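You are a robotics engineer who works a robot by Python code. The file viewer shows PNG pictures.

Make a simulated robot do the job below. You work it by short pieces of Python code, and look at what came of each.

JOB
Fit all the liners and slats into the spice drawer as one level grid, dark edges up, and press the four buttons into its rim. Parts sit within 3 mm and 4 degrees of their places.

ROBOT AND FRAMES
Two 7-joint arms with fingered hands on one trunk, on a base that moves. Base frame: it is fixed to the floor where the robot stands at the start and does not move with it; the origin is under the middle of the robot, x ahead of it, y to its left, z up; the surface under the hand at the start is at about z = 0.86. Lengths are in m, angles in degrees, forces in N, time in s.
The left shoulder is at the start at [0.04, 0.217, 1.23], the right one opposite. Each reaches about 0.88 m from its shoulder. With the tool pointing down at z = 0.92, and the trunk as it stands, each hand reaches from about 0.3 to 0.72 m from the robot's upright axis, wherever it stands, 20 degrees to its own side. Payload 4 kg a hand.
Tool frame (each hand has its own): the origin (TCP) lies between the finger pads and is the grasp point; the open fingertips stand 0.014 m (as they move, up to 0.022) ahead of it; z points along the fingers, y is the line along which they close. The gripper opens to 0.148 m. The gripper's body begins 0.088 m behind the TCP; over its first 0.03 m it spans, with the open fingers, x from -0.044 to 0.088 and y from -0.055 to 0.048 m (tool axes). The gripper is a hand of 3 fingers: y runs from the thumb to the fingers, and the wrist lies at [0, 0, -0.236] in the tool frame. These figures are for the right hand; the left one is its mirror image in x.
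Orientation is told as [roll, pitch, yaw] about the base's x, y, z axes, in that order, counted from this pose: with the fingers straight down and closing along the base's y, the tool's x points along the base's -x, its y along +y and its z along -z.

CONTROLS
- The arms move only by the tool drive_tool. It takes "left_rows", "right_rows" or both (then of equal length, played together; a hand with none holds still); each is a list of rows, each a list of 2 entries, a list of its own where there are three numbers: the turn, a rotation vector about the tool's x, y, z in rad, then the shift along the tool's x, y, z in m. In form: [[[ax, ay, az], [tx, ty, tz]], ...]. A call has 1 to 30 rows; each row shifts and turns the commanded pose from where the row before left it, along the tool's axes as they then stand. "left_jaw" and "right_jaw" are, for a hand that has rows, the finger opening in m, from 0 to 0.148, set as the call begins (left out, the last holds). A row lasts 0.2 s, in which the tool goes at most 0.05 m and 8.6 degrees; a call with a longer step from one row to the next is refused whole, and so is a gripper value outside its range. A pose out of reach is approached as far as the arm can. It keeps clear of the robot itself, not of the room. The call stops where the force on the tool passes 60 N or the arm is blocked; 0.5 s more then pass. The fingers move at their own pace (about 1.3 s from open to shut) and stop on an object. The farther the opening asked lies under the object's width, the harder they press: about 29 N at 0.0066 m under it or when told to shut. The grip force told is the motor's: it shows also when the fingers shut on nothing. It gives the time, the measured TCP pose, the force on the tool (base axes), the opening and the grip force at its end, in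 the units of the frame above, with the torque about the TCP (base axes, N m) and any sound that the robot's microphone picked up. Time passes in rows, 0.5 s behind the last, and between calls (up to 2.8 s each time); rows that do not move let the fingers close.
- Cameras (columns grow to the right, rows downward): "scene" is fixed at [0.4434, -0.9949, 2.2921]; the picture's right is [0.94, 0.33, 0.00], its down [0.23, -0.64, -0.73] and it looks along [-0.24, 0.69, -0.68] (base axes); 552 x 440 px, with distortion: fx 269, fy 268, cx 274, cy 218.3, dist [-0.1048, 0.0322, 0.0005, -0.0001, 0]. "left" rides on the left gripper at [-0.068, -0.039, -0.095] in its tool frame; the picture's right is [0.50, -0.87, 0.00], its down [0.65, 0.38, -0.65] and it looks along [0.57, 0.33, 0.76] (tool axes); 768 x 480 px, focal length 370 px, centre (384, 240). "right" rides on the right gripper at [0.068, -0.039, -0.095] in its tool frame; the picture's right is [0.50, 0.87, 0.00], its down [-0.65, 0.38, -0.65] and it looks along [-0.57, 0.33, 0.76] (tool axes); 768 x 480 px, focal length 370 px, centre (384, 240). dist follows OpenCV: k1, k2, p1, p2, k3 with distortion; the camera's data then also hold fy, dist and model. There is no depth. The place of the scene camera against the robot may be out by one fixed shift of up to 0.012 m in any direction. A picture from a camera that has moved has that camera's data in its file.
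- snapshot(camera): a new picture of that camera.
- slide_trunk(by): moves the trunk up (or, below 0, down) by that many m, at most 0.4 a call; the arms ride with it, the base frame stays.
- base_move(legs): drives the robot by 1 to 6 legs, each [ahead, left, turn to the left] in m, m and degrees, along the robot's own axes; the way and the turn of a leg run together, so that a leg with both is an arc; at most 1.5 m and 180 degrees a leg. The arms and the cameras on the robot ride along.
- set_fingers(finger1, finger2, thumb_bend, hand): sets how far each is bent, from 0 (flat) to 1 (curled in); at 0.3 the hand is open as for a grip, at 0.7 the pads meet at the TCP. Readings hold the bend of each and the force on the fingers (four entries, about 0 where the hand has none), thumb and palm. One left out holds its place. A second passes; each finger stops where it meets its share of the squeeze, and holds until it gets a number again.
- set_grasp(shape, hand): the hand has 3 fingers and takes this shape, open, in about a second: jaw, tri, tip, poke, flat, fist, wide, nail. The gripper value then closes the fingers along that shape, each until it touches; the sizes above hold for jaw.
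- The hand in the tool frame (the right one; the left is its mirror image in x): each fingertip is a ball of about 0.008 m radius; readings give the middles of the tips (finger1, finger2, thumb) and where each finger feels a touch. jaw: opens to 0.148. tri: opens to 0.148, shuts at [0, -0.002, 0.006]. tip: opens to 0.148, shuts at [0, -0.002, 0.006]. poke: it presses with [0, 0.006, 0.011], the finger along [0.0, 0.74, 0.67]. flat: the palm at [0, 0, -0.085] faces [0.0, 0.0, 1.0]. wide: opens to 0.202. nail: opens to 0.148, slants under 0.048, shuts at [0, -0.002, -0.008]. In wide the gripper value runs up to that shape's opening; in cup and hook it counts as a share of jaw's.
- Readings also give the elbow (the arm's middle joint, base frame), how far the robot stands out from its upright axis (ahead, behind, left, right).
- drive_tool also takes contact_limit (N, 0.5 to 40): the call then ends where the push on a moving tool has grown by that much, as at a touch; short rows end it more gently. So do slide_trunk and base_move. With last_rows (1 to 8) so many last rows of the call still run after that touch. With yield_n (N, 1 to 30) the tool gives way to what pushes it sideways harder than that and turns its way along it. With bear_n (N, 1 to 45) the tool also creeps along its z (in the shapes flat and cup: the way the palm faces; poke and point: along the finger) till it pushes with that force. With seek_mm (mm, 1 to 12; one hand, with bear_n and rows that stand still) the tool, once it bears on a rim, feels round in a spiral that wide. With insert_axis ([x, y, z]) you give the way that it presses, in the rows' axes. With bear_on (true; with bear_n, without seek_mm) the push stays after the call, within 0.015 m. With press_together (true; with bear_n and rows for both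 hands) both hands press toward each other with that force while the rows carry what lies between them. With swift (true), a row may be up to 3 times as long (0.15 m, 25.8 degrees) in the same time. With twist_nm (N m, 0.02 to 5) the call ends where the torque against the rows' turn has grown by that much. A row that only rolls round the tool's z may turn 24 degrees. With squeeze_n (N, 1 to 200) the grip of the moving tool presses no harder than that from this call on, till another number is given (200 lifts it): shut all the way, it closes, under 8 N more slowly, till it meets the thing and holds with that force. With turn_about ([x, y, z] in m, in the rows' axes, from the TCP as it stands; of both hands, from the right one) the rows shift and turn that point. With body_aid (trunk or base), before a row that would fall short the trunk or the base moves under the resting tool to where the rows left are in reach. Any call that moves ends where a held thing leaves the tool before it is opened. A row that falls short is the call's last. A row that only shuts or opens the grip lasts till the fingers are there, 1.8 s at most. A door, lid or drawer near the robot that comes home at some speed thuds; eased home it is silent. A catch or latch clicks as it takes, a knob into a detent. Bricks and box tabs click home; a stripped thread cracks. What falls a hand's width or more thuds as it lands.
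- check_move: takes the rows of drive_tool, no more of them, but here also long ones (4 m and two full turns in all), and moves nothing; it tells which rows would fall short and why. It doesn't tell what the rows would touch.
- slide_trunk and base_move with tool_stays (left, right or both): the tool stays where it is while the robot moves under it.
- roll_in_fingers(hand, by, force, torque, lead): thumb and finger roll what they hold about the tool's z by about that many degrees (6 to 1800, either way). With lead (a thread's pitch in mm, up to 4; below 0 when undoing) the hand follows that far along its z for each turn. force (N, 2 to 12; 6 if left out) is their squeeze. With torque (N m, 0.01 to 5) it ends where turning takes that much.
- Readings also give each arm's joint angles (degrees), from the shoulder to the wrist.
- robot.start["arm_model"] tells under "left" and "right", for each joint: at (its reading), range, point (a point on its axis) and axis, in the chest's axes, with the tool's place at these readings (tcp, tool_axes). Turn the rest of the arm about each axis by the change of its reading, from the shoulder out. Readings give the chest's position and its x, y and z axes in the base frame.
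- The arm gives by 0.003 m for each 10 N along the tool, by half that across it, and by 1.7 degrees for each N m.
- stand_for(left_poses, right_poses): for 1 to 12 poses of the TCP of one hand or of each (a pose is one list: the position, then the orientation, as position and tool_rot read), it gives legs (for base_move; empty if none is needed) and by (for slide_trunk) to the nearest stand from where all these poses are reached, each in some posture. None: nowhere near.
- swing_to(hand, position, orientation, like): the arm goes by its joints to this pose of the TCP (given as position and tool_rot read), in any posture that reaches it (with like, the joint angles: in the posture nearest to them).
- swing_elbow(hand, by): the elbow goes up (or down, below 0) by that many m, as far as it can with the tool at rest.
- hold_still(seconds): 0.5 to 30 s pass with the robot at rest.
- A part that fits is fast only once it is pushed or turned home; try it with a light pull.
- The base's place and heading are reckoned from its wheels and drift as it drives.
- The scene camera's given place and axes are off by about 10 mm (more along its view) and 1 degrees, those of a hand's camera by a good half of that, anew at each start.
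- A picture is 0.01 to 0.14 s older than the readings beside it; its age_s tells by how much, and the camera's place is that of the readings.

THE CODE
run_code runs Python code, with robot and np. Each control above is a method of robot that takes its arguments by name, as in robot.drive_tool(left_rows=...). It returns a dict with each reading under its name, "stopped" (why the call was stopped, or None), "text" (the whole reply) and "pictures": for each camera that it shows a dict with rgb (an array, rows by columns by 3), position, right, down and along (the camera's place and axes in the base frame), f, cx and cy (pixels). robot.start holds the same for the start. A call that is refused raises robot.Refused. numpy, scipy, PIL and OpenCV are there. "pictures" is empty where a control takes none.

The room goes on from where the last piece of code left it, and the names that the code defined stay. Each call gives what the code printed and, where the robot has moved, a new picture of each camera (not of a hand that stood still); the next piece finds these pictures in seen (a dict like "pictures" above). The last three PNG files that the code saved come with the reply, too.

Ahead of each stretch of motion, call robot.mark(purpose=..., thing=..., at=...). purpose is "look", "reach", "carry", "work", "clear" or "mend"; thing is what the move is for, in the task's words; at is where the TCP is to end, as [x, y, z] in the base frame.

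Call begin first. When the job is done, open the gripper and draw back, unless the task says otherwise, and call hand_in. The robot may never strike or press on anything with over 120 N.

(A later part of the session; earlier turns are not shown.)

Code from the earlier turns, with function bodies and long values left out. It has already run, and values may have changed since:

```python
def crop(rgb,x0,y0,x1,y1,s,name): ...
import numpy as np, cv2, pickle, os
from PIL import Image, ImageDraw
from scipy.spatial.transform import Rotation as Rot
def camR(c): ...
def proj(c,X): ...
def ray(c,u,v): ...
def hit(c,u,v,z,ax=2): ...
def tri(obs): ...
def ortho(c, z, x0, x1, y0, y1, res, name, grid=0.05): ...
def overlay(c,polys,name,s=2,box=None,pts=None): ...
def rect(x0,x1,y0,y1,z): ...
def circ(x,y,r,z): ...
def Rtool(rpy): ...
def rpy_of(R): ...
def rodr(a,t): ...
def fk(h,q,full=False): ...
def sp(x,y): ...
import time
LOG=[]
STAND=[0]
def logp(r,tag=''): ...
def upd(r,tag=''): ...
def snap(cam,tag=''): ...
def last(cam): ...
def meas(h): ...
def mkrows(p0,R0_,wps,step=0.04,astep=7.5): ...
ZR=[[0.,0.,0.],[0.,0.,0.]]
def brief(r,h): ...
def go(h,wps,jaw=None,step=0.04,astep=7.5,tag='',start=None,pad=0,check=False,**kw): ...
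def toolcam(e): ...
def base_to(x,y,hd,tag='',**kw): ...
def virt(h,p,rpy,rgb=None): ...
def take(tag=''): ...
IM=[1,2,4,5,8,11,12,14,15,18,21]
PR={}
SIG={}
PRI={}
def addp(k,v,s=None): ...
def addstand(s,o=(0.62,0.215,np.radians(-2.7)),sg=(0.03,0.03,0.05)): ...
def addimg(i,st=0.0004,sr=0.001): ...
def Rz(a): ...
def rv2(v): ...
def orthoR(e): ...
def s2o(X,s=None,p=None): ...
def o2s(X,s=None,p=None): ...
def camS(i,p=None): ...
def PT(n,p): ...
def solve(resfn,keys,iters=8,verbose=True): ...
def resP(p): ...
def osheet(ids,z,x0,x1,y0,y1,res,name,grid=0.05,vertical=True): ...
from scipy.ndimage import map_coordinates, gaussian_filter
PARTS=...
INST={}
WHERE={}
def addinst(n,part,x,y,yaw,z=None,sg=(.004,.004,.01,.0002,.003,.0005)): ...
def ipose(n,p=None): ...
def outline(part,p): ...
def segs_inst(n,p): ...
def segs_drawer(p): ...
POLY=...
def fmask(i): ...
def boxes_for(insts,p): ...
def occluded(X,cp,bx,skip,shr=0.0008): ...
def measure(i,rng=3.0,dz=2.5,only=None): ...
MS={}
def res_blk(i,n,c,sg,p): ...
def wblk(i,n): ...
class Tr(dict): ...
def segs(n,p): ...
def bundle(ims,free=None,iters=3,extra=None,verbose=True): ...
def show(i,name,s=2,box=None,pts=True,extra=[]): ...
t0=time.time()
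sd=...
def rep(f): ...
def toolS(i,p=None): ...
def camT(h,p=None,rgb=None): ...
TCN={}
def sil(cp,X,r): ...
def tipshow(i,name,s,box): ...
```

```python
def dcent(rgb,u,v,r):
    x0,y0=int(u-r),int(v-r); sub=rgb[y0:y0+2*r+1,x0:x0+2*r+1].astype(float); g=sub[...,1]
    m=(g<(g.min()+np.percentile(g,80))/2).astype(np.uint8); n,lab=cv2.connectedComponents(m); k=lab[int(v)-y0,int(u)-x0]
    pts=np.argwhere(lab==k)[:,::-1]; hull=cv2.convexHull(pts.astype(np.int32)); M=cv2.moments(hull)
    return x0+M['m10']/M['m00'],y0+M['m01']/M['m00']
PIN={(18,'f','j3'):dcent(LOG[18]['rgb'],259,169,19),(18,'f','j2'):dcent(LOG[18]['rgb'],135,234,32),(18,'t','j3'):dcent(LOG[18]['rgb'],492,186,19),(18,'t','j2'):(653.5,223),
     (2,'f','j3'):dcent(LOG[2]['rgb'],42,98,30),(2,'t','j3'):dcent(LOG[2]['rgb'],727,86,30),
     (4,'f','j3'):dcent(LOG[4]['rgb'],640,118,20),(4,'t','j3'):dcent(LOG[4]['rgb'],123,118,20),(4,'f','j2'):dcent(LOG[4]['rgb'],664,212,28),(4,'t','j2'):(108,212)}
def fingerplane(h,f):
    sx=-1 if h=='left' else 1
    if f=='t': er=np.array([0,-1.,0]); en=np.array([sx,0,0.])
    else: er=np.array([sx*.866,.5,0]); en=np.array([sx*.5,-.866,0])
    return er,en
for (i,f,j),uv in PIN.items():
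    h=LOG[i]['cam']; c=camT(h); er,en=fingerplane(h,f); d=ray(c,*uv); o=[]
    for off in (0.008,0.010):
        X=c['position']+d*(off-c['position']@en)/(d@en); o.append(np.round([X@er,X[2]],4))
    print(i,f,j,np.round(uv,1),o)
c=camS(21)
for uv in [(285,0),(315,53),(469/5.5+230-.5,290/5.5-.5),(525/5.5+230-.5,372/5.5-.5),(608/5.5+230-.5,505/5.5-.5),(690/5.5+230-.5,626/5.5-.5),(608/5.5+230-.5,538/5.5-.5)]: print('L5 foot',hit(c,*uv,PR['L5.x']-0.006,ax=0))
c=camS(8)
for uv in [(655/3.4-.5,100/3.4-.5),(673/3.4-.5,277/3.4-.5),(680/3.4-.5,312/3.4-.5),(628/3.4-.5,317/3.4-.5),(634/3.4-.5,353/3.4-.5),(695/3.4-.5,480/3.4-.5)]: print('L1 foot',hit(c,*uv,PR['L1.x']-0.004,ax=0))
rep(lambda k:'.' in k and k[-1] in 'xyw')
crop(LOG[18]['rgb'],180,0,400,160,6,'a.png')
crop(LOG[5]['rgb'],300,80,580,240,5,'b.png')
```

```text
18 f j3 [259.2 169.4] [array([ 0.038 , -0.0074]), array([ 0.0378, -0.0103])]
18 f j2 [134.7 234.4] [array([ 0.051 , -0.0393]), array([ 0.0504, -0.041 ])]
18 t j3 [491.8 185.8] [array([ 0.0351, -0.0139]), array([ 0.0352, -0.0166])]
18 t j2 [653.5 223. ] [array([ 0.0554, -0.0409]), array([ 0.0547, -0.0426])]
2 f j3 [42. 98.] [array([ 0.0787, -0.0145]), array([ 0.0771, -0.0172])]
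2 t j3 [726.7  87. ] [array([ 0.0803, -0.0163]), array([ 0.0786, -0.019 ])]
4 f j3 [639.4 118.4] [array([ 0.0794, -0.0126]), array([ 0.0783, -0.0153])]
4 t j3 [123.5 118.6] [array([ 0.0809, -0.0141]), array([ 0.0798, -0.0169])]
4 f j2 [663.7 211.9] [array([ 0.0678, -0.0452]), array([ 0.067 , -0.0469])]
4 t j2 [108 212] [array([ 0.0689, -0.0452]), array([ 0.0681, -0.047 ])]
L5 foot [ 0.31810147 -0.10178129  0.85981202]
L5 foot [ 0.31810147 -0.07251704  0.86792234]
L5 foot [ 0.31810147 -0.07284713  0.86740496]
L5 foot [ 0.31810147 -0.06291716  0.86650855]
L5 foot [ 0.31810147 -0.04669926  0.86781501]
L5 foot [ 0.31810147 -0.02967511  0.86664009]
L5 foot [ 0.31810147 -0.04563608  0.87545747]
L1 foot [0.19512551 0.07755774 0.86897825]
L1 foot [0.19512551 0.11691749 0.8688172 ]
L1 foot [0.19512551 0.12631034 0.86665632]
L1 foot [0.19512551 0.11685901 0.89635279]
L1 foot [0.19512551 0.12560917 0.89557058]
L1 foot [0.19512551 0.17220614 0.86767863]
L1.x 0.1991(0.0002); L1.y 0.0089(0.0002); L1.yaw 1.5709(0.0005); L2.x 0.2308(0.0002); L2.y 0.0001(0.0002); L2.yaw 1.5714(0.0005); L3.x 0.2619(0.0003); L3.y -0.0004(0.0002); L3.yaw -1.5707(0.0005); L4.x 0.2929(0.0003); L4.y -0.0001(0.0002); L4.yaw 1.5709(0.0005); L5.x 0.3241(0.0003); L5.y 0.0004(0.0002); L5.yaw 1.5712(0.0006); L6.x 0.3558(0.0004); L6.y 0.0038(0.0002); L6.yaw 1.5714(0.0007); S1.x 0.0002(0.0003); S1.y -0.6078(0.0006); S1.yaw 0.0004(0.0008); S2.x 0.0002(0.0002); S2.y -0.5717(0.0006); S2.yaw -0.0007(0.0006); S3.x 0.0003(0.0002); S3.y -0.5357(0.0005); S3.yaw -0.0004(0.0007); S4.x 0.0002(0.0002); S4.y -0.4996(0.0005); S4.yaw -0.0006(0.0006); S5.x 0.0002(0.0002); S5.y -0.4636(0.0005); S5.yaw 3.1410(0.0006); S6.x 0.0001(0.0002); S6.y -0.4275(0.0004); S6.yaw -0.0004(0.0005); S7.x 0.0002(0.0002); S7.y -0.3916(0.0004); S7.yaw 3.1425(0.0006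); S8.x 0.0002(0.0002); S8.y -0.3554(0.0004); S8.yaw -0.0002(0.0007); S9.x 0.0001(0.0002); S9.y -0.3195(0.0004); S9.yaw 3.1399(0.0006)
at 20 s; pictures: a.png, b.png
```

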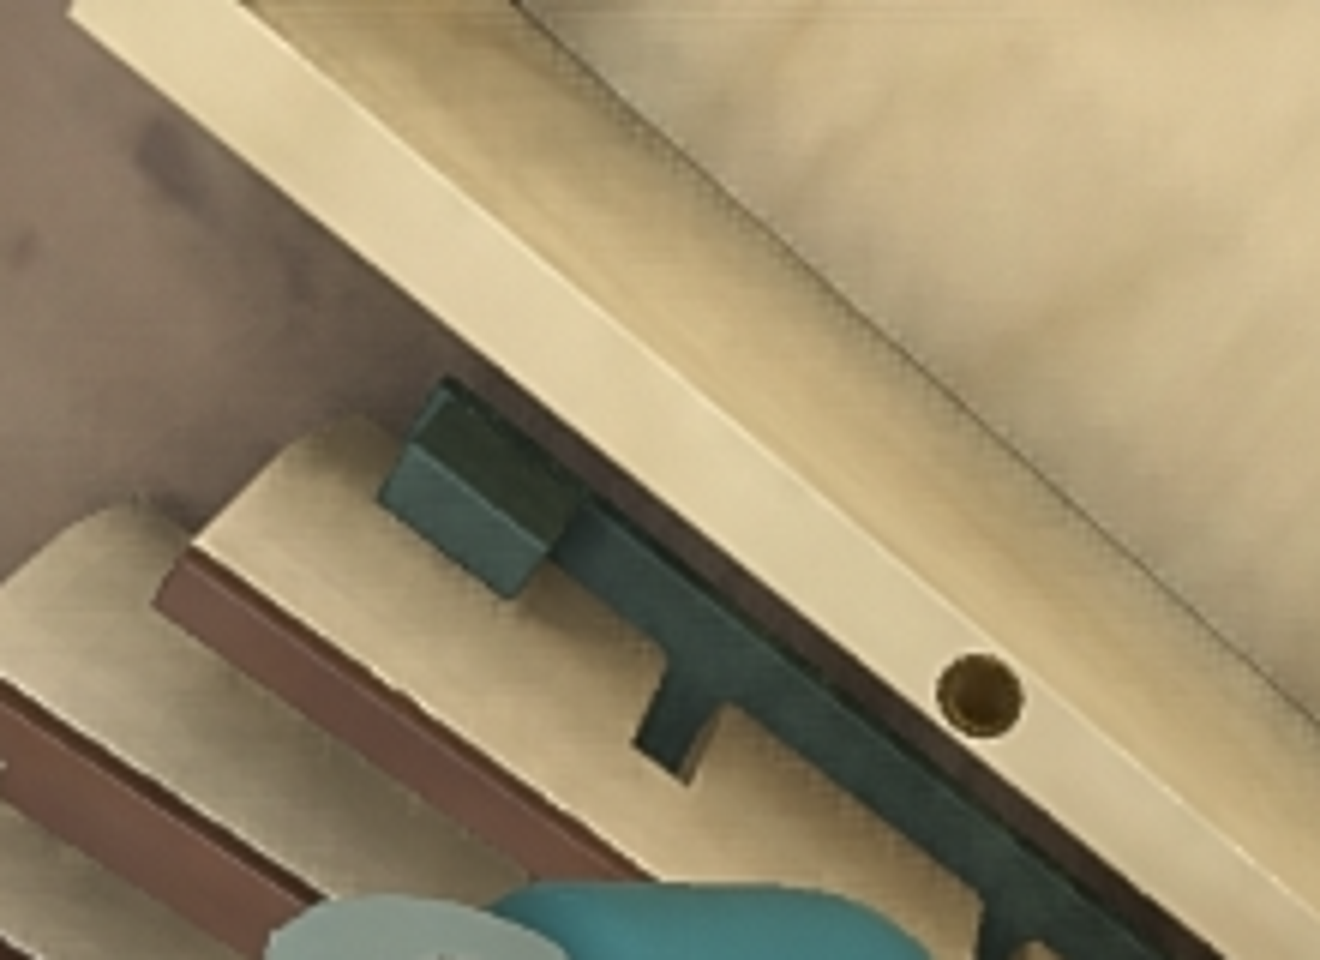

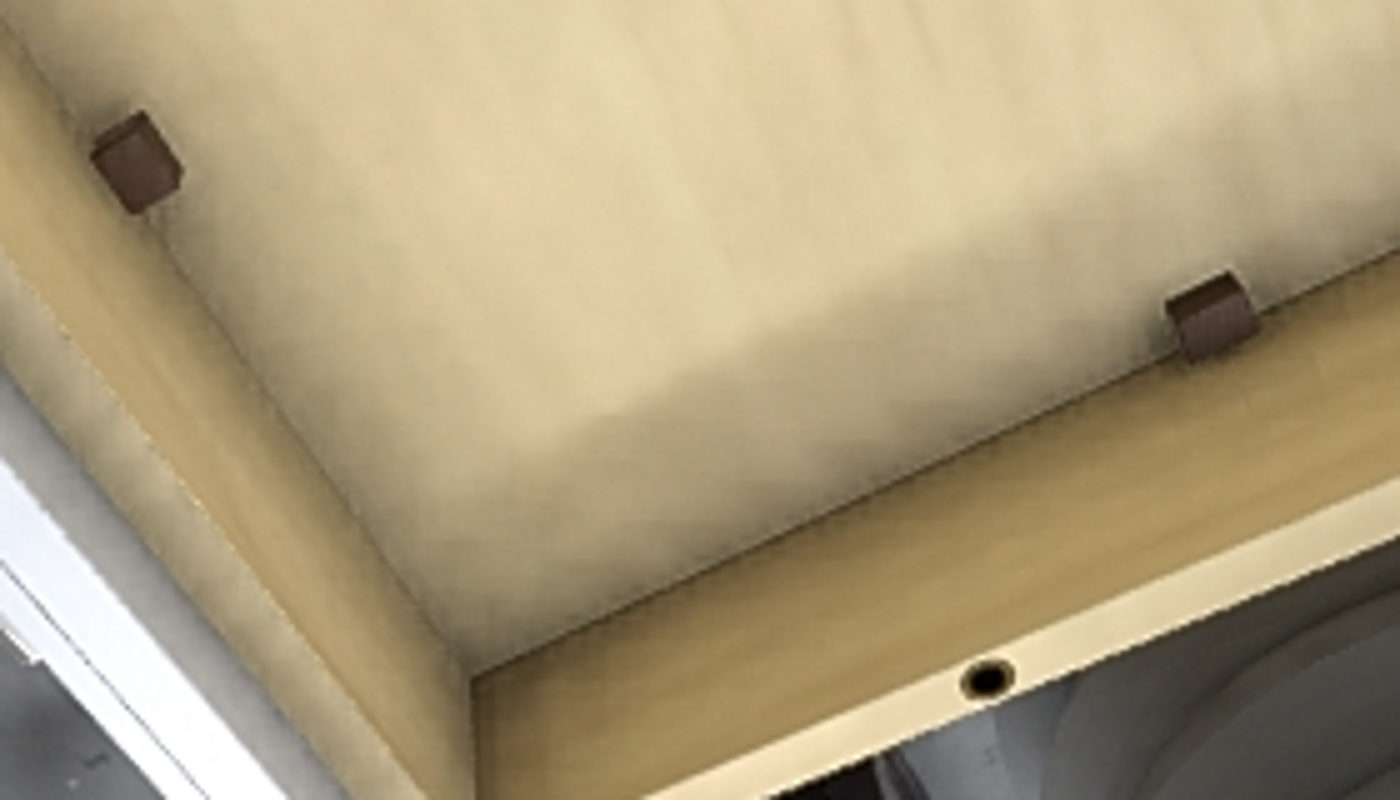

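```python
PR['hh']=PRI['hh']=0.060
Rm=(TCN['left']['R']*7+np.diag([-1,1,1])@TCN['right']['R']@np.diag([-1,1,1])*4)/11; U,_,Vt=np.linalg.svd(Rm); Rm=U@Vt
TCN['left']=dict(p=np.array([-.0677,-.0394,-.0947]),R=Rm); TCN['right']=dict(p=np.array([.0677,-.0394,-.0947]),R=np.diag([-1,1,1])@Rm@np.diag([-1,1,1]))
for k,v,s in [('o.j3r',.079,.003),('o.j3z',-.016,.004),('o.j2r',.068,.003),('o.j2z',-.046,.004),('c.j3r',.036,.003),('c.j3z',-.012,.004),('c.j2r',.053,.003),('c.j2z',-.041,.004),('off.j3',.009,.001),('off.j2',.0105,.0012),('off.j2t',.0115,.0015),('tipR',.0082,.0006)]: addp('F'+k,v,s)
def midline(i,vs):
    e=LOG[i]; o=[]
    for v in vs:
        row=e['rgb'][v-2:v+3,345:425].astype(float).mean(0); t=(row[:,1]-row[:,0]); g=np.gradient(gaussian_filter(row,(0.7,0)),axis=0); g=np.linalg.norm(g,axis=1)
        m=np.where(t>18)[0]; a,b=m.min(),m.max(); a=a-2+np.argmax(g[a-2:a+3]); b=b-2+np.argmax(g[b-2:b+3]); o.append((345+(a+b)/2,v,b-a))
    return o
MID={18:midline(18,[275,290,300,365,395]),2:midline(2,[365,372,425,440]),4:midline(4,[345,352,390,405])}
print(MID)
def topv(i,u):
    e=LOG[i]; col=e['rgb'][230:400,u-2:u+3].astype(float).mean(1); t=col[:,1]-col[:,0]; return 230+np.where(t>15)[0].min()-0.5
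TOPV={12:topv(12,385),15:topv(15,385),2:topv(2,386),4:topv(4,383)}; print(TOPV)
def resF(p):
    r=[]; C={h:camT(h,p) for h in('left','right')}
    for (i,f,j),uv in PIN.items():
        h=LOG[i]['cam']; er,en=fingerplane(h,f); o='c' if i==18 else 'o'
        X=er*p[f'F{o}.{j}r']+np.array([0,0,p[f'F{o}.{j}z']])+en*p['Foff.'+j+('t' if (f,j)==('t','j2') else '')]
        r+=list((proj(C[h],X)-uv)/1.0)
    for i,ms in MID.items():
        h=LOG[i]['cam']; er,_=fingerplane(h,'f'); sx=-1 if h=='left' else 1; n=np.array([sx*.5,.866,0])
        for u,v,_ in ms:
            d=ray(C[h],u,v); X=C[h]['position']+d*(0.125 if i==18 else 0.175); r.append(X@n/0.0005)
    l=lambda o,a,b:np.hypot(a[0]-b[0],a[1]-b[1]); J=lambda o,j:(p[f'F{o}.{j}r'],p[f'F{o}.{j}z'])
    r.append((l(0,J('o','j3'),J('o','j2'))-l(0,J('c','j3'),J('c','j2')))/0.0003)
    r.append((l(0,J('o','j3'),(.082,.006))-l(0,J('c','j3'),(.0229,.0057)))/0.0004)
    for i,v in TOPV.items():
        h=LOG[i]['cam']; sx=-1 if h=='left' else 1; rr,zz=(.0229,.0057) if i>10 else (.082,.006)
        X=np.array([-sx*.866*rr,.5*rr,zz]); d=ray(C[h],385 if h=='left' else 383,v); w=X-C[h]['position']
        r.append((np.linalg.norm(w-d*(w@d))-p['FtipR'])/0.0004)
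    return np.array(r)
for k in list(SIG):
    if k[0]=='i' and '_t' in k: SIG[k]=0.0006
    if k[0]=='i' and '_r' in k: SIG[k]=0.0012
SIG['left_tz']=SIG['right_tz']=0.01
EX=lambda p:np.concatenate([resP(p)/1.5,resF(p)])
sd=bundle(IM,extra=EX,iters=5)
rep(lambda k:k.startswith(('left','right','F','z','s3')) or k in('a','b'))
print(np.round(resF(PR),1))
c=camS(5)
for uv in [(146,112),(183,170),(135,215),(92,157),(1165,305),(1228,271),(1260,322),(1195,366)]: print(hit(c,300+uv[0]/5-.5,80+uv[1]/5-.5,PR['zf']+0.008))
print('far key',hit(camS(4),280+963/4.4-.5,140+250/4.4-.5,PR['zf']+0.007))
```

```text
{18: [(np.float64(385.0), 275, np.int64(58)), (np.float64(385.5), 290, np.int64(57)), (np.float64(385.5), 300, np.int64(57)), (np.float64(386.0), 365, np.int64(52)), (np.float64(387.0), 395, np.int64(54))], 2: [(np.float64(386.0), 365, np.int64(46)), (np.float64(386.5), 372, np.int64(47)), (np.float64(387.5), 425, np.int64(47)), (np.float64(387.0), 440, np.int64(48))], 4: [(np.float64(383.0), 345, np.int64(38)), (np.float64(383.0), 352, np.int64(40)), (np.float64(383.5), 390, np.int64(39)), (np.float64(384.0), 405, np.int64(40))]}
{12: np.float64(247.5), 15: np.float64(247.5), 2: np.float64(341.5), 4: np.float64(326.5)}
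n 11686 median |r| 0.137 {1: (1646, 0.15), 2: (216, 0.13), 4: (1387, 0.14), 5: (435, 0.1), 8: (791, 0.13), 11: (1445, 0.13), 12: (1421, 0.14), 14: (605, 0.19), 15: (1467, 0.14), 18: (1174, 0.11), 21: (1099, 0.18)}
left_tx -0.0004(0.0001); left_rx -0.0037(0.0006); left_ty -0.0005(0.0005); left_ry -0.0026(0.0008); left_tz 0.0112(0.0007); left_rz 0.0141(0.0008); right_tx -0.0012(0.0002); right_rx 0.0029(0.0007); right_ty 0.0020(0.0005); right_ry 0.0105(0.0009); right_tz -0.0097(0.0008); right_rz 0.0048(0.0009); s3_x 0.6231(0.0004); s3_y 0.2205(0.0005); s3_a -0.0534(0.0010); a 0.1397(0.0001); b 0.2395(0.0002); zr 0.9318(0.0009); zf 0.8712(0.0009); zb 0.8756(0.0024); zt 0.9249(0.0009); left_eb 0.0297(0.0314); right_eb -0.0533(0.0198); Fo.j3r 0.0775(0.0006); Fo.j3z -0.0177(0.0011); Fo.j2r 0.0663(0.0004); Fo.j2z -0.0470(0.0009); Fc.j3r 0.0339(0.0003); Fc.j3z -0.0152(0.0013); Fc.j2r 0.0516(0.0004); Fc.j2z -0.0408(0.0010); Foff.j3 0.0101(0.0007); Foff.j2 0.0096(0.0008); Foff.j2t 0.0104(0.0008); FtipR 0.0084(0.0005)
[ 17.4  18.6  -1.4  -0.3   0.6  -0.9 -15.8   0.6   0.5  -0.7  -0.8  -0.
   3.8   0.3  -0.1   0.9  -0.6   0.   -0.5  -0.8   0.3   0.1   0.2   0.5
   0.1   0.5   0.2  -0.    0.6  -0.3  -0.4  -0.2   0.1   0.8   1.2  -0.4
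  -0.4  -0.3   1.6]
[-0.00133318  0.22575753  0.87924679]
[-0.01275044  0.22616664  0.87924679]
[-0.01511357  0.23810715  0.87924679]
[-0.00293914  0.23832784  0.87924679]
[-0.12424249  0.0863975   0.87924679]
[-0.12343976  0.07477315  0.87924679]
[-0.13648197  0.07224344  0.87924679]
[-0.13934073  0.08493674  0.87924679]
far key [ 0.13322987 -0.0384384   0.87824679]
at 20 s; pictures: none, as the robot has not moved
```

```python
CUR=list(PARTS)
def toolV(i,p=None):
    c=camS(i,p); t=camT(LOG[i]['cam'],p); R=camR(c)@camR(t).T
    return c['position']-R@t['position'],R
def fitimg(i,free=lambda k:False,rngs=(6,3,2),insts=None,verbose=True,stand=False):
    e=LOG[i]
    if f'i{i}_tx' not in PR: addimg(i,0.0007,0.0014)
    WHERE[i]=list(CUR if insts is None else insts)
    fr=lambda k:k.startswith(f'i{i}_') or free(k) or (stand and k.startswith(f"s{e['stand']}_"))
    global sd
    for rng in rngs:
        MS[i]=measure(i,rng); sd=bundle([i],free=fr,iters=3,verbose=verbose and rng==rngs[-1])
    if i not in IM: IM.append(i)
    p,R=toolV(i); p2,R2=toolS(i)
    if verbose: print('img',i,'tool(vision)',np.round(p,4),np.round(rpy_of(R),2),'minus reading',np.round((p-p2)*1e3,1),np.round(rpy_of(R)-rpy_of(R2),2))
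    return p,R
def look(h,tag='',**kw):
    e=snap(h,tag); return (e['id'],)+fitimg(e['id'],**kw)
def measS(h):
    p,R=meas(h); return o2s(p),Rz(-PR[f's{STAND[0]}_a'])@R
def mark(purpose,thing,ps): robot.mark(purpose=purpose,thing=thing,at=[round(float(a),3) for a in s2o(ps)])
mark('reach','long liner',[0.3295,-0.0078,0.927])
r=go('left',[([0.3295,-0.0078,0.975],[0,0,-90]),([0.3295,-0.0078,0.952],[0,0,-90])],jaw=0.024,start=toolV(21),step=0.025)
print(r['left_fingertips'])
i,p,R=look('left','pre L5'); show(i,'a.png',pts=False)
```

```text
t 21.5 left [0.9543, 0.1938, 0.953] [0.0, -0.1, -93.0] F [-0.3, -0.1, 0.4] T [0.01, -0.02, -0.01] w 0.0238 gf 0.0 q [94.8, 69.7, -106.1, 61.2, -112.0, 96.5, -166.1] chest z 1.2285 stopped: None
    left joints allow a turn about the tool's z of: [0.0, -340.0]
    stops so far: 1
[[-0.0167, 0.0102, 0.0061], [0.0168, 0.0097, 0.0058], [0.0004, -0.0199, 0.0065]]
n 733 median |r| 0.240 {22: (733, 0.24)}
img 22 tool(vision) [ 0.3309 -0.0097  0.9526] [  0.21   0.13 -89.81] minus reading [-1.3 -0.7 -0.4] [0.21 0.23 0.13]
at 21 s; pictures: scene, left, a.png
```

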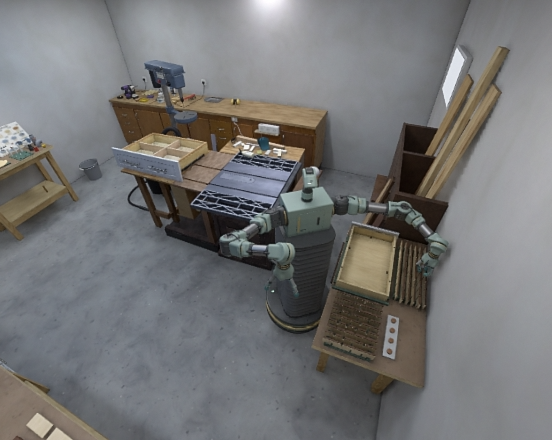

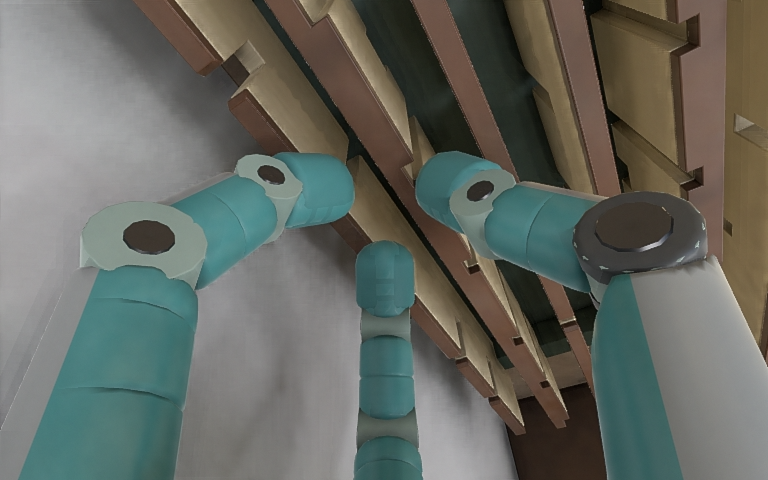

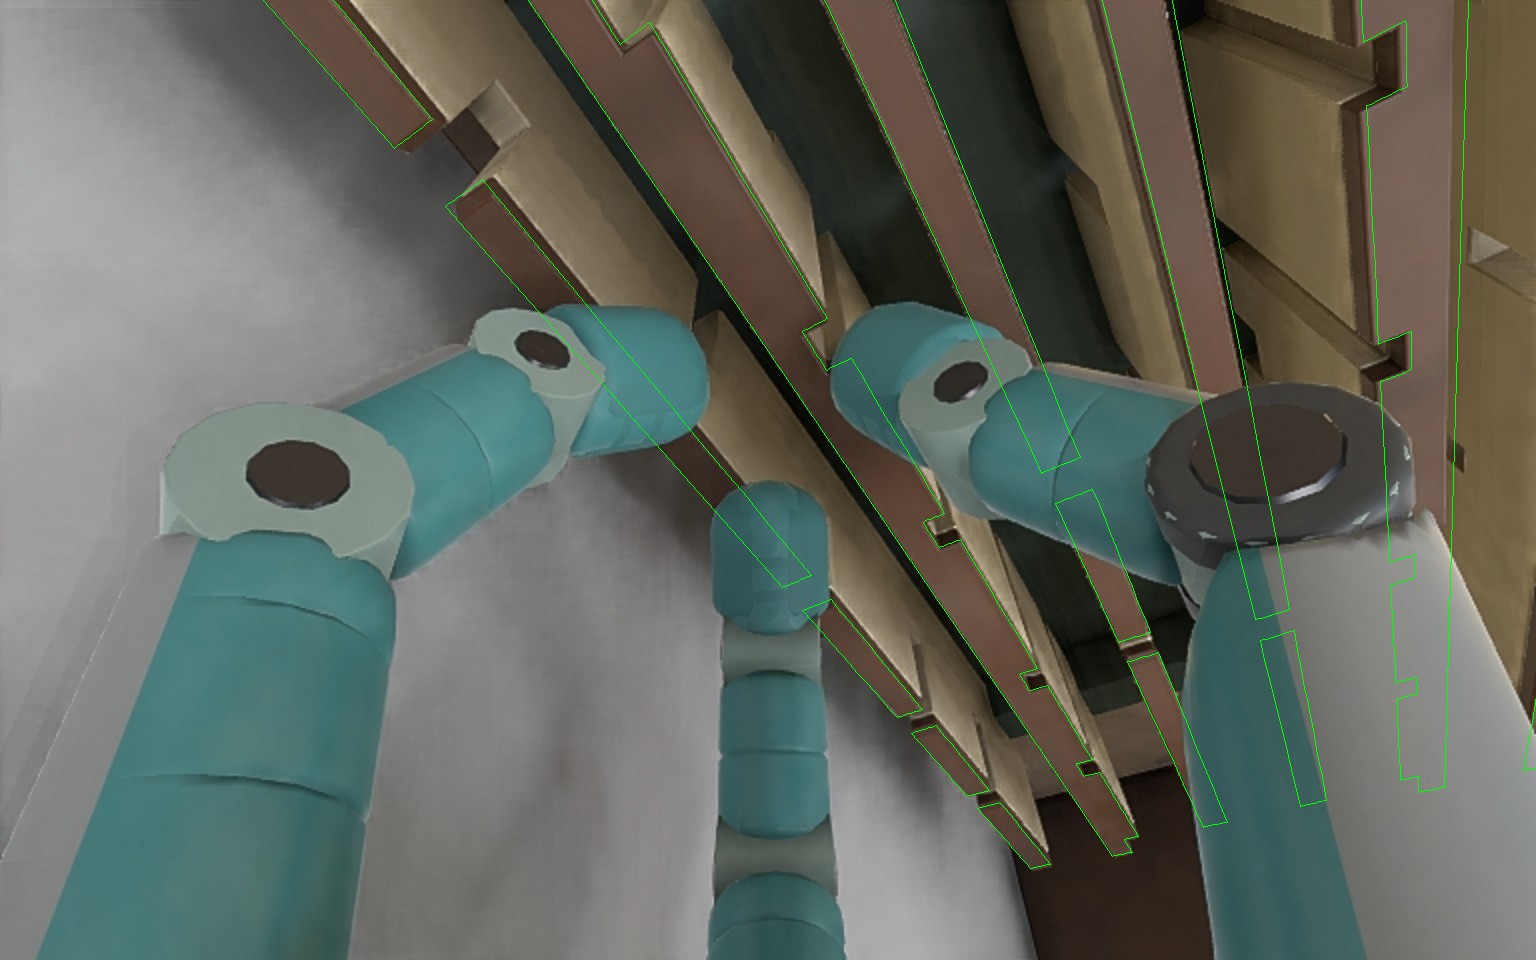

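```python
take('pre L5'); i=last('left')['id']; p,R=fitimg(i)
print(LOG[22]['position'],LOG[i]['position'])
sd=bundle([k for k in IM if k!=22],extra=EX,iters=3); 
rep(lambda k:k.startswith(('left','z','s3','L5','L4.x','L6.x')) or k in('a','b','ts','tl','band','pL4'))
p,R=toolV(i); print(p,rpy_of(R))
gx=PR['L5.x']+0.0054; gy=PR['L5.y']+PR['pL4']; gz=PR['zt']-0.0038+0.006
r=go('left',[([gx,gy,gz+0.012],[0,0,-90],0.015),([gx,gy,gz],[0,0,-90],0.003)],start=(p,R),contact_limit=4)
print(r['left_fingertips'],r['left_finger forces'])
```

```text
logged [(23, 'scene'), (24, 'right'), (25, 'left')]
n 735 median |r| 0.247 {25: (735, 0.25)}
img 25 tool(vision) [ 0.3309 -0.0097  0.9526] [  0.19   0.14 -89.81] minus reading [-1.3 -0.7 -0.4] [0.19 0.24 0.13]
[0.9122 0.1277 1.0491] [0.9122 0.1277 1.0491]
n 12421 median |r| 0.140 {1: (1646, 0.15), 2: (216, 0.14), 4: (1387, 0.14), 5: (435, 0.09), 8: (791, 0.13), 11: (1445, 0.13), 12: (1421, 0.14), 14: (605, 0.19), 15: (1467, 0.13), 18: (1174, 0.11), 21: (1099, 0.18), 25: (735, 0.2)}
left_tx -0.0003(0.0001); left_rx -0.0045(0.0006); left_ty -0.0006(0.0005); left_ry -0.0034(0.0008); left_tz 0.0112(0.0007); left_rz 0.0138(0.0008); s3_x 0.6235(0.0004); s3_y 0.2207(0.0004); s3_a -0.0538(0.0009); a 0.1397(0.0001); b 0.2397(0.0002); zr 0.9319(0.0008); zf 0.8713(0.0009); zb 0.8756(0.0024); ts 0.0078(0.0000); tl 0.0120(0.0000); band 0.0036(0.0001); zt 0.9250(0.0008); pL4 -0.0081(0.0002); L4.x 0.2930(0.0002); L5.x 0.3242(0.0003); L5.y 0.0006(0.0002); L5.yaw 1.5712(0.0006); L5.dz -0.0004(0.0001); L5.roll -0.0015(0.0029); L5.pitch -0.0004(0.0003); L6.x 0.3559(0.0003); left_eb 0.0469(0.0263)
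[ 0.33122367 -0.00975033  0.95293586] [ 6.92456397e-02  6.83433534e-02 -8.98363148e+01]
t 23.2 left [0.9537, 0.1963, 0.9286] [0.0, 0.0, -93.0] F [-1.1, -0.3, 0.1] T [0.03, -0.02, -0.01] w 0.0238 gf 0.0 q [90.9, 69.8, -105.3, 61.0, -110.0, 92.3, -164.5] chest z 1.2285 stopped: None
    left joints allow a turn about the tool's z of: [0.0, -340.0]
    stops so far: 1
[[-0.0167, 0.0102, 0.0061], [0.0168, 0.0097, 0.0058], [0.0004, -0.0199, 0.0065]] [0.0, 0.1, 0.0, 0.0, 0.0, 0.0]
at 23 s; pictures: scene, left
```

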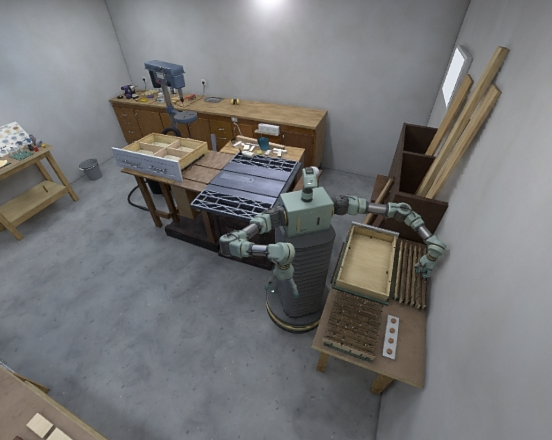

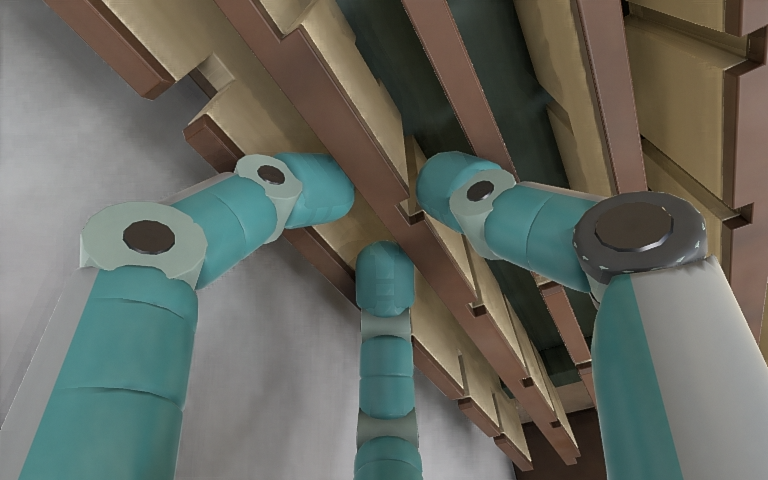

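```python
def newest(h,tag='',**kw):
    take(tag); i=last(h)['id']; return (i,)+fitimg(i,**kw)
i,p,R=newest('left','at L5')
e=LOG[i]; tips=[p+R@np.array(t) for t in e['tips']]; print(np.round(tips,4), 'top',PR['zt']+PR['L5.dz'])
c=camS(i); show(i,'a.png',5,(270,100,540,330),pts=False,extra=[(sil(c['position'],t,0.008),(255,0,0)) for t in tips])
```

```text
logged [(26, 'scene'), (27, 'right'), (28, 'left')]
n 637 median |r| 0.232 {28: (637, 0.23)}
img 28 tool(vision) [ 0.3299 -0.0071  0.9279] [  0.19   0.12 -89.84] minus reading [-1.2 -0.5 -0.7] [0.19 0.12 0.08]
[[ 0.3401 -0.0237  0.9218]
 [ 0.3396  0.0098  0.9222]
 [ 0.31   -0.0067  0.9213]] top 0.9246192087828997
at 23 s; pictures: a.png
```

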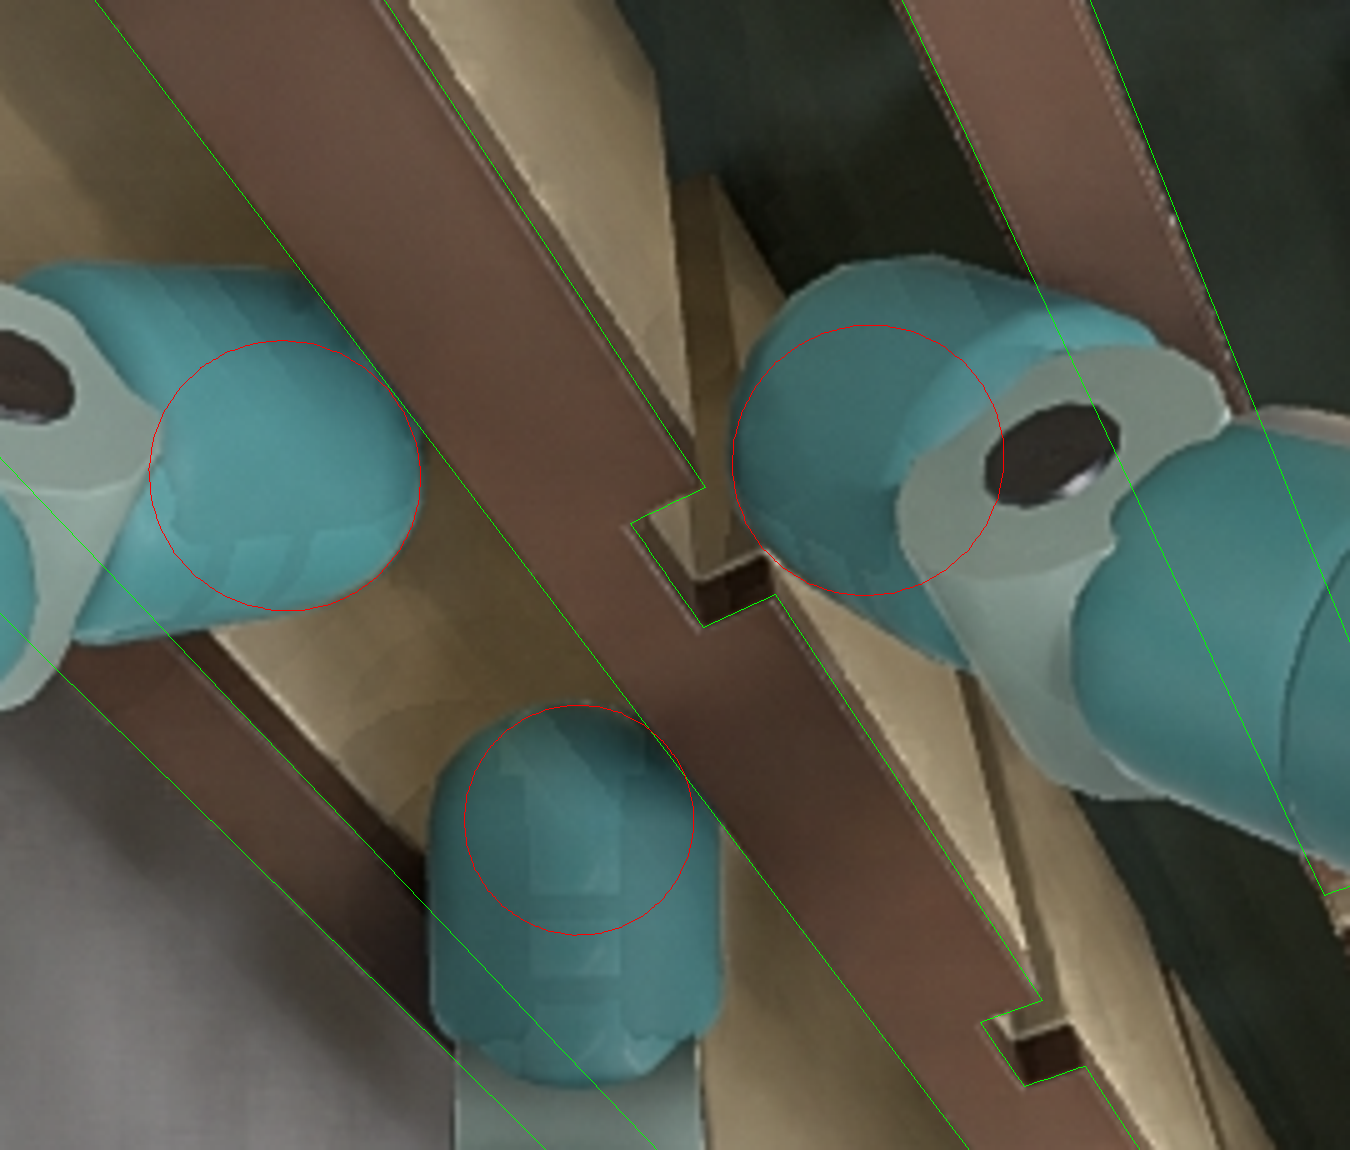

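```python
def rel(h,dS,**kw):
    p,R=measS(h); return go(h,[(p+np.array(dS),R)],start=(p,R),**kw)
def grip(h,jaw,n=1,**kw):
    r=robot.drive_tool(**{h+'_rows':[ZR]*n,h+'_jaw':jaw},**kw); upd(r); brief(r,h); print('   tips',r[h+'_fingertips'],'ff',r[h+'_finger forces']); return r
r=rel('left',[-0.0002,-0.0005,-0.0016],contact_limit=4)
r=grip('left',0.0)
i,p,R=look('left','closed L5')
print(np.round([p+R@np.array(t) for t in r['left_fingertips']],4))
```

```text
t 23.9 left [0.9507, 0.1962, 0.9272] [0.0, -0.1, -93.0] F [0.4, 0.0, -0.4] T [0.0, -0.03, -0.02] w 0.0238 gf 0.0 q [90.6, 69.8, -105.3, 61.3, -109.9, 91.9, -164.2] chest z 1.2285 stopped: None
    left joints allow a turn about the tool's z of: [0.0, -340.0]
    stops so far: 1
t 25.0 left [0.9508, 0.1965, 0.9273] [0.0, 0.0, -93.0] F [0.6, 1.1, 0.5] T [-0.02, -0.02, -0.03] w 0.0138 gf 4.3 q [90.6, 69.8, -105.3, 61.3, -109.9, 92.0, -164.2] chest z 1.2285 stopped: None
    left joints allow a turn about the tool's z of: [0.0, -340.0]
    stops so far: 1
   tips [[-0.015, 0.0086, 0.0058], [0.0081, 0.0056, 0.0075], [-0.0001, -0.0178, 0.0065]] ff [0.1, 1.5, 0.0, 0.0, 1.5, 0.0]
n 449 median |r| 0.344 {29: (449, 0.34)}
img 29 tool(vision) [ 0.3289 -0.0076  0.927 ] [ -0.36  -0.1  -89.93] minus reading [ 0.7 -1.1 -0.3] [-0.36 -0.1  -0.02]
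[[ 3.375e-01 -2.260e-02  9.212e-01]
 [ 3.344e-01  5.000e-04  9.195e-01]
 [ 3.111e-01 -7.700e-03  9.207e-01]]
at 25 s; pictures: scene, left
```

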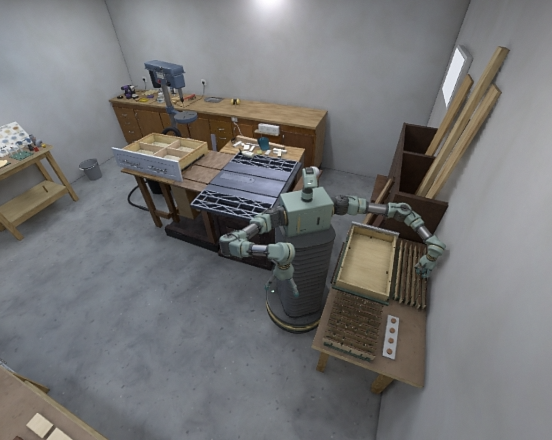

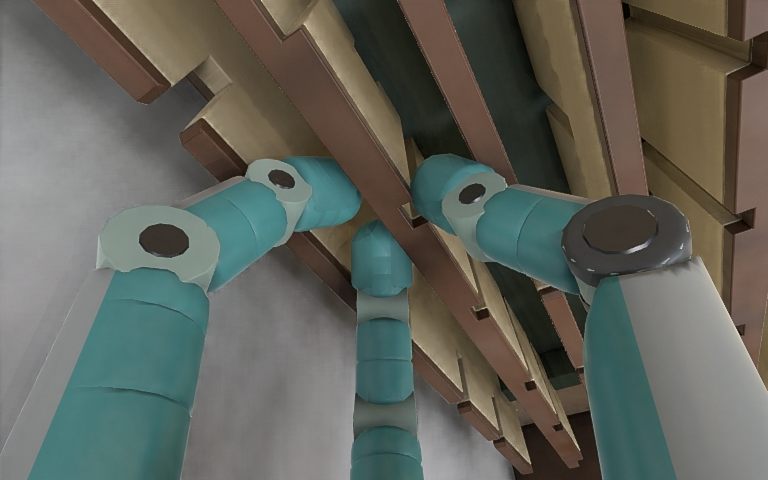

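```python
def still(s=0.5,h=None):
    r=robot.hold_still(seconds=s); upd(r)
    for hh in ([h] if h else ['left','right']): brief(r,hh); print('   tips',r[hh+'_fingertips'],'ff',r[hh+'_finger forces'],'bend',r[hh+'_bend'])
    return r
r=still(0.5,'left'); print([k for k in r if 'touch' in k or 'feel' in k]); print(r['text'])
i,p,R=look('left','closed L5')
tips=[p+R@np.array(t) for t in r['left_fingertips']]; print(np.round(tips,4))
c=camS(i); show(i,'a.png',5,(270,100,540,330),pts=False,extra=[(sil(c['position'],t,0.008),(255,0,0)) for t in tips])
```

```text
t 25.5 left [0.9513, 0.1957, 0.9255] [0.0, 0.0, -92.9] F [0.6, 0.6, 0.5] T [-0.02, -0.07, 0.07] w 0.0125 gf 29.2 q [90.5, 69.8, -105.3, 61.3, -109.9, 91.8, -164.0] chest z 1.2284 stopped: None
    stops so far: 1
   tips [[-0.0074, 0.0033, 0.0022], [0.0023, 0.0038, 0.0042], [-0.0002, -0.0139, 0.0045]] ff [0.1, 0.0, 0.0, 0.0, 27.8, 0.0] bend [0.71, 0.72, 0.66]
['left_touch']
time_s: 25.5
left_position: [0.9513, 0.1957, 0.9255]
left_tool_rot: [0.0, 0.0, -92.9]
left_force: [0.6, 0.6, 0.5]
left_mean force: [0.62, -0.07, 0.41]
left_torque: [-0.02, -0.07, 0.07]
left_grip_width: 0.0125
left_gripper_force: 29.2
left_shape: jaw
left_bend: [0.71, 0.72, 0.66]
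left_finger forces: [0.1, 0.0, 0.0, 0.0, 27.8, 0.0]
left_fingertips: [[-0.0074, 0.0033, 0.0022], [0.0023, 0.0038, 0.0042], [-0.0002, -0.0139, 0.0045]]
left_touch: [-, -, [-0.0004, -0.0092, 0.0043]]
left_joint angles: [90.5, 69.8, -105.3, 61.3, -109.9, 91.8, -164.0]
left_elbow: [0.7396, 0.3779, 1.2238]
right_position: [0.218, -0.2952, 1.1704]
right_tool_rot: [0.1, 0.3, -55.4]
right_force: [-0.3, 0.4, 0.1]
right_mean force: [0.14, -0.45, 0.03]
right_torque: [0.0, 0.0, 0.03]
right_grip_width: 0.1479
right_gripper_force: 0.1
right_shape: jaw
right_bend: [0.3, 0.3, 0.3]
right_finger forces: [0.0, 0.0, 0.0, 0.0, 0.1, 0.0]
right_fingertips: [[0.0713, 0.0405, 0.0054], [-0.0706, 0.0409, 0.0056], [0.0003, -0.0822, 0.0065]]
right_joint angles: [114.4, 49.1, -90.9, 104.5, -116.0, 128.7, 101.4]
right_elbow: [-0.0565, -0.2741, 1.3331]
trunk travel left (down, up): [-0.4, 0.106]
robot x, y, heading: [0.1772, 0.227, -55.4]
stands out: [0.535, 0.276, 0.685, 0.538]
chest position: [0.1809, 0.2205, 1.2284]
chest axes: [[0.566, -0.8244, -0.0043], [0.8244, 0.566, -0.0015], [0.0037, -0.0027, 1.0]]
stops so far: 1
n 342 median |r| 0.300 {30: (342, 0.3)}
img 30 tool(vision) [ 0.3293 -0.0077  0.9259] [-4.900e-01  1.000e-02 -8.985e+01] minus reading [ 0.6 -0.3  0.4] [-0.49  0.01 -0.03]
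[[ 0.3326 -0.015   0.9236]
 [ 0.333  -0.0053  0.9216]
 [ 0.3153 -0.0079  0.9215]]
at 25 s; pictures: scene, a.png
```

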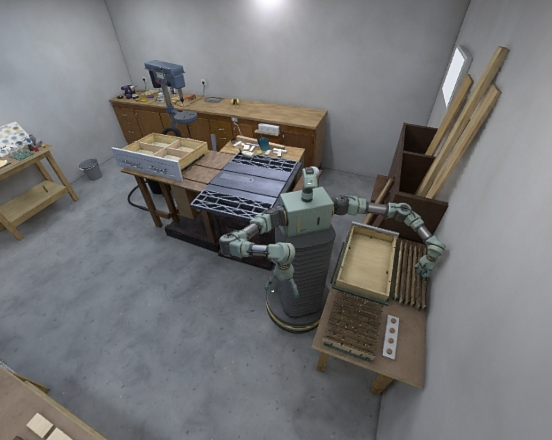

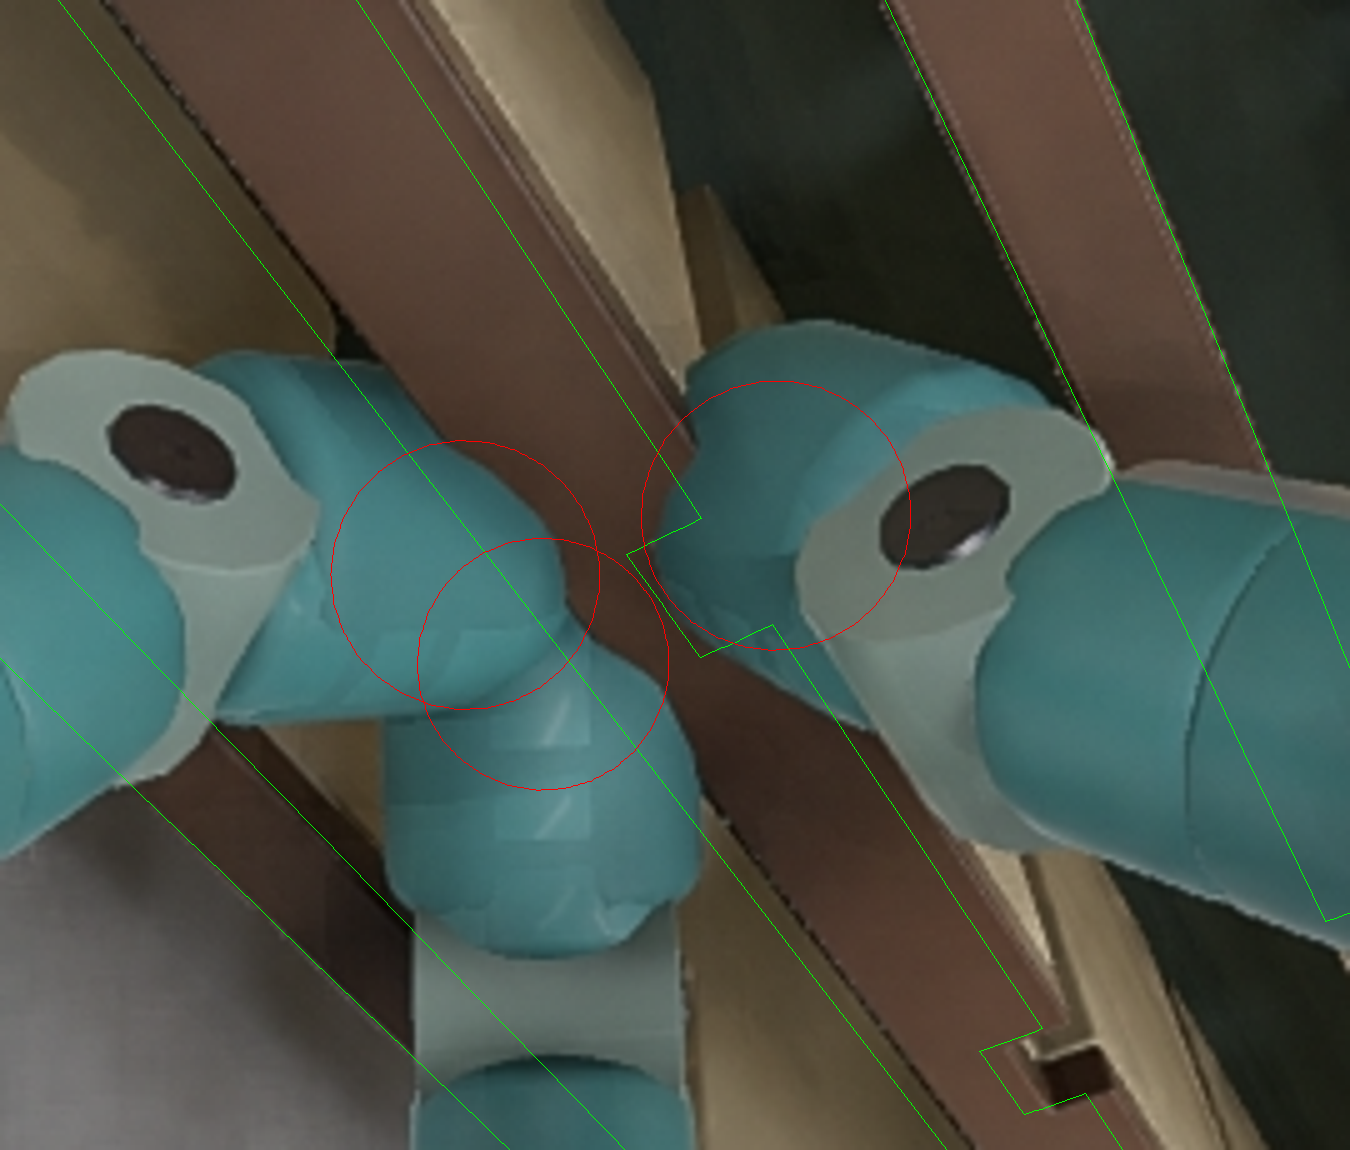

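```python
mark('carry','long liner',[0.115,-0.008,0.93])
r=rel('left',[0,0,0.012],step=0.006,pad=3)
print(r['left_fingertips'],r['left_finger forces'],r['left_touch'],r['left_mean force'])
```

```text
t 26.8 left [0.9522, 0.1959, 0.94] [0.0, -0.1, -92.9] F [0.5, 0.2, -2.0] T [-0.03, -0.04, 0.04] w 0.0123 gf 29.3 q [92.6, 70.2, -105.5, 61.9, -111.2, 94.1, -164.7] chest z 1.2285 stopped: None
    left joints allow a turn about the tool's z of: [0.0, -340.0]
    stops so far: 1
[[-0.0074, 0.0033, 0.0022], [0.0023, 0.0038, 0.0042], [-0.0002, -0.0139, 0.0045]] [0.1, 0.1, 0.0, 0.1, 29.1, 0.0] [None, None, [-0.0001, -0.0096, 0.0041]] [0.03, -0.02, -2.41]
at 27 s; pictures: scene, left
```

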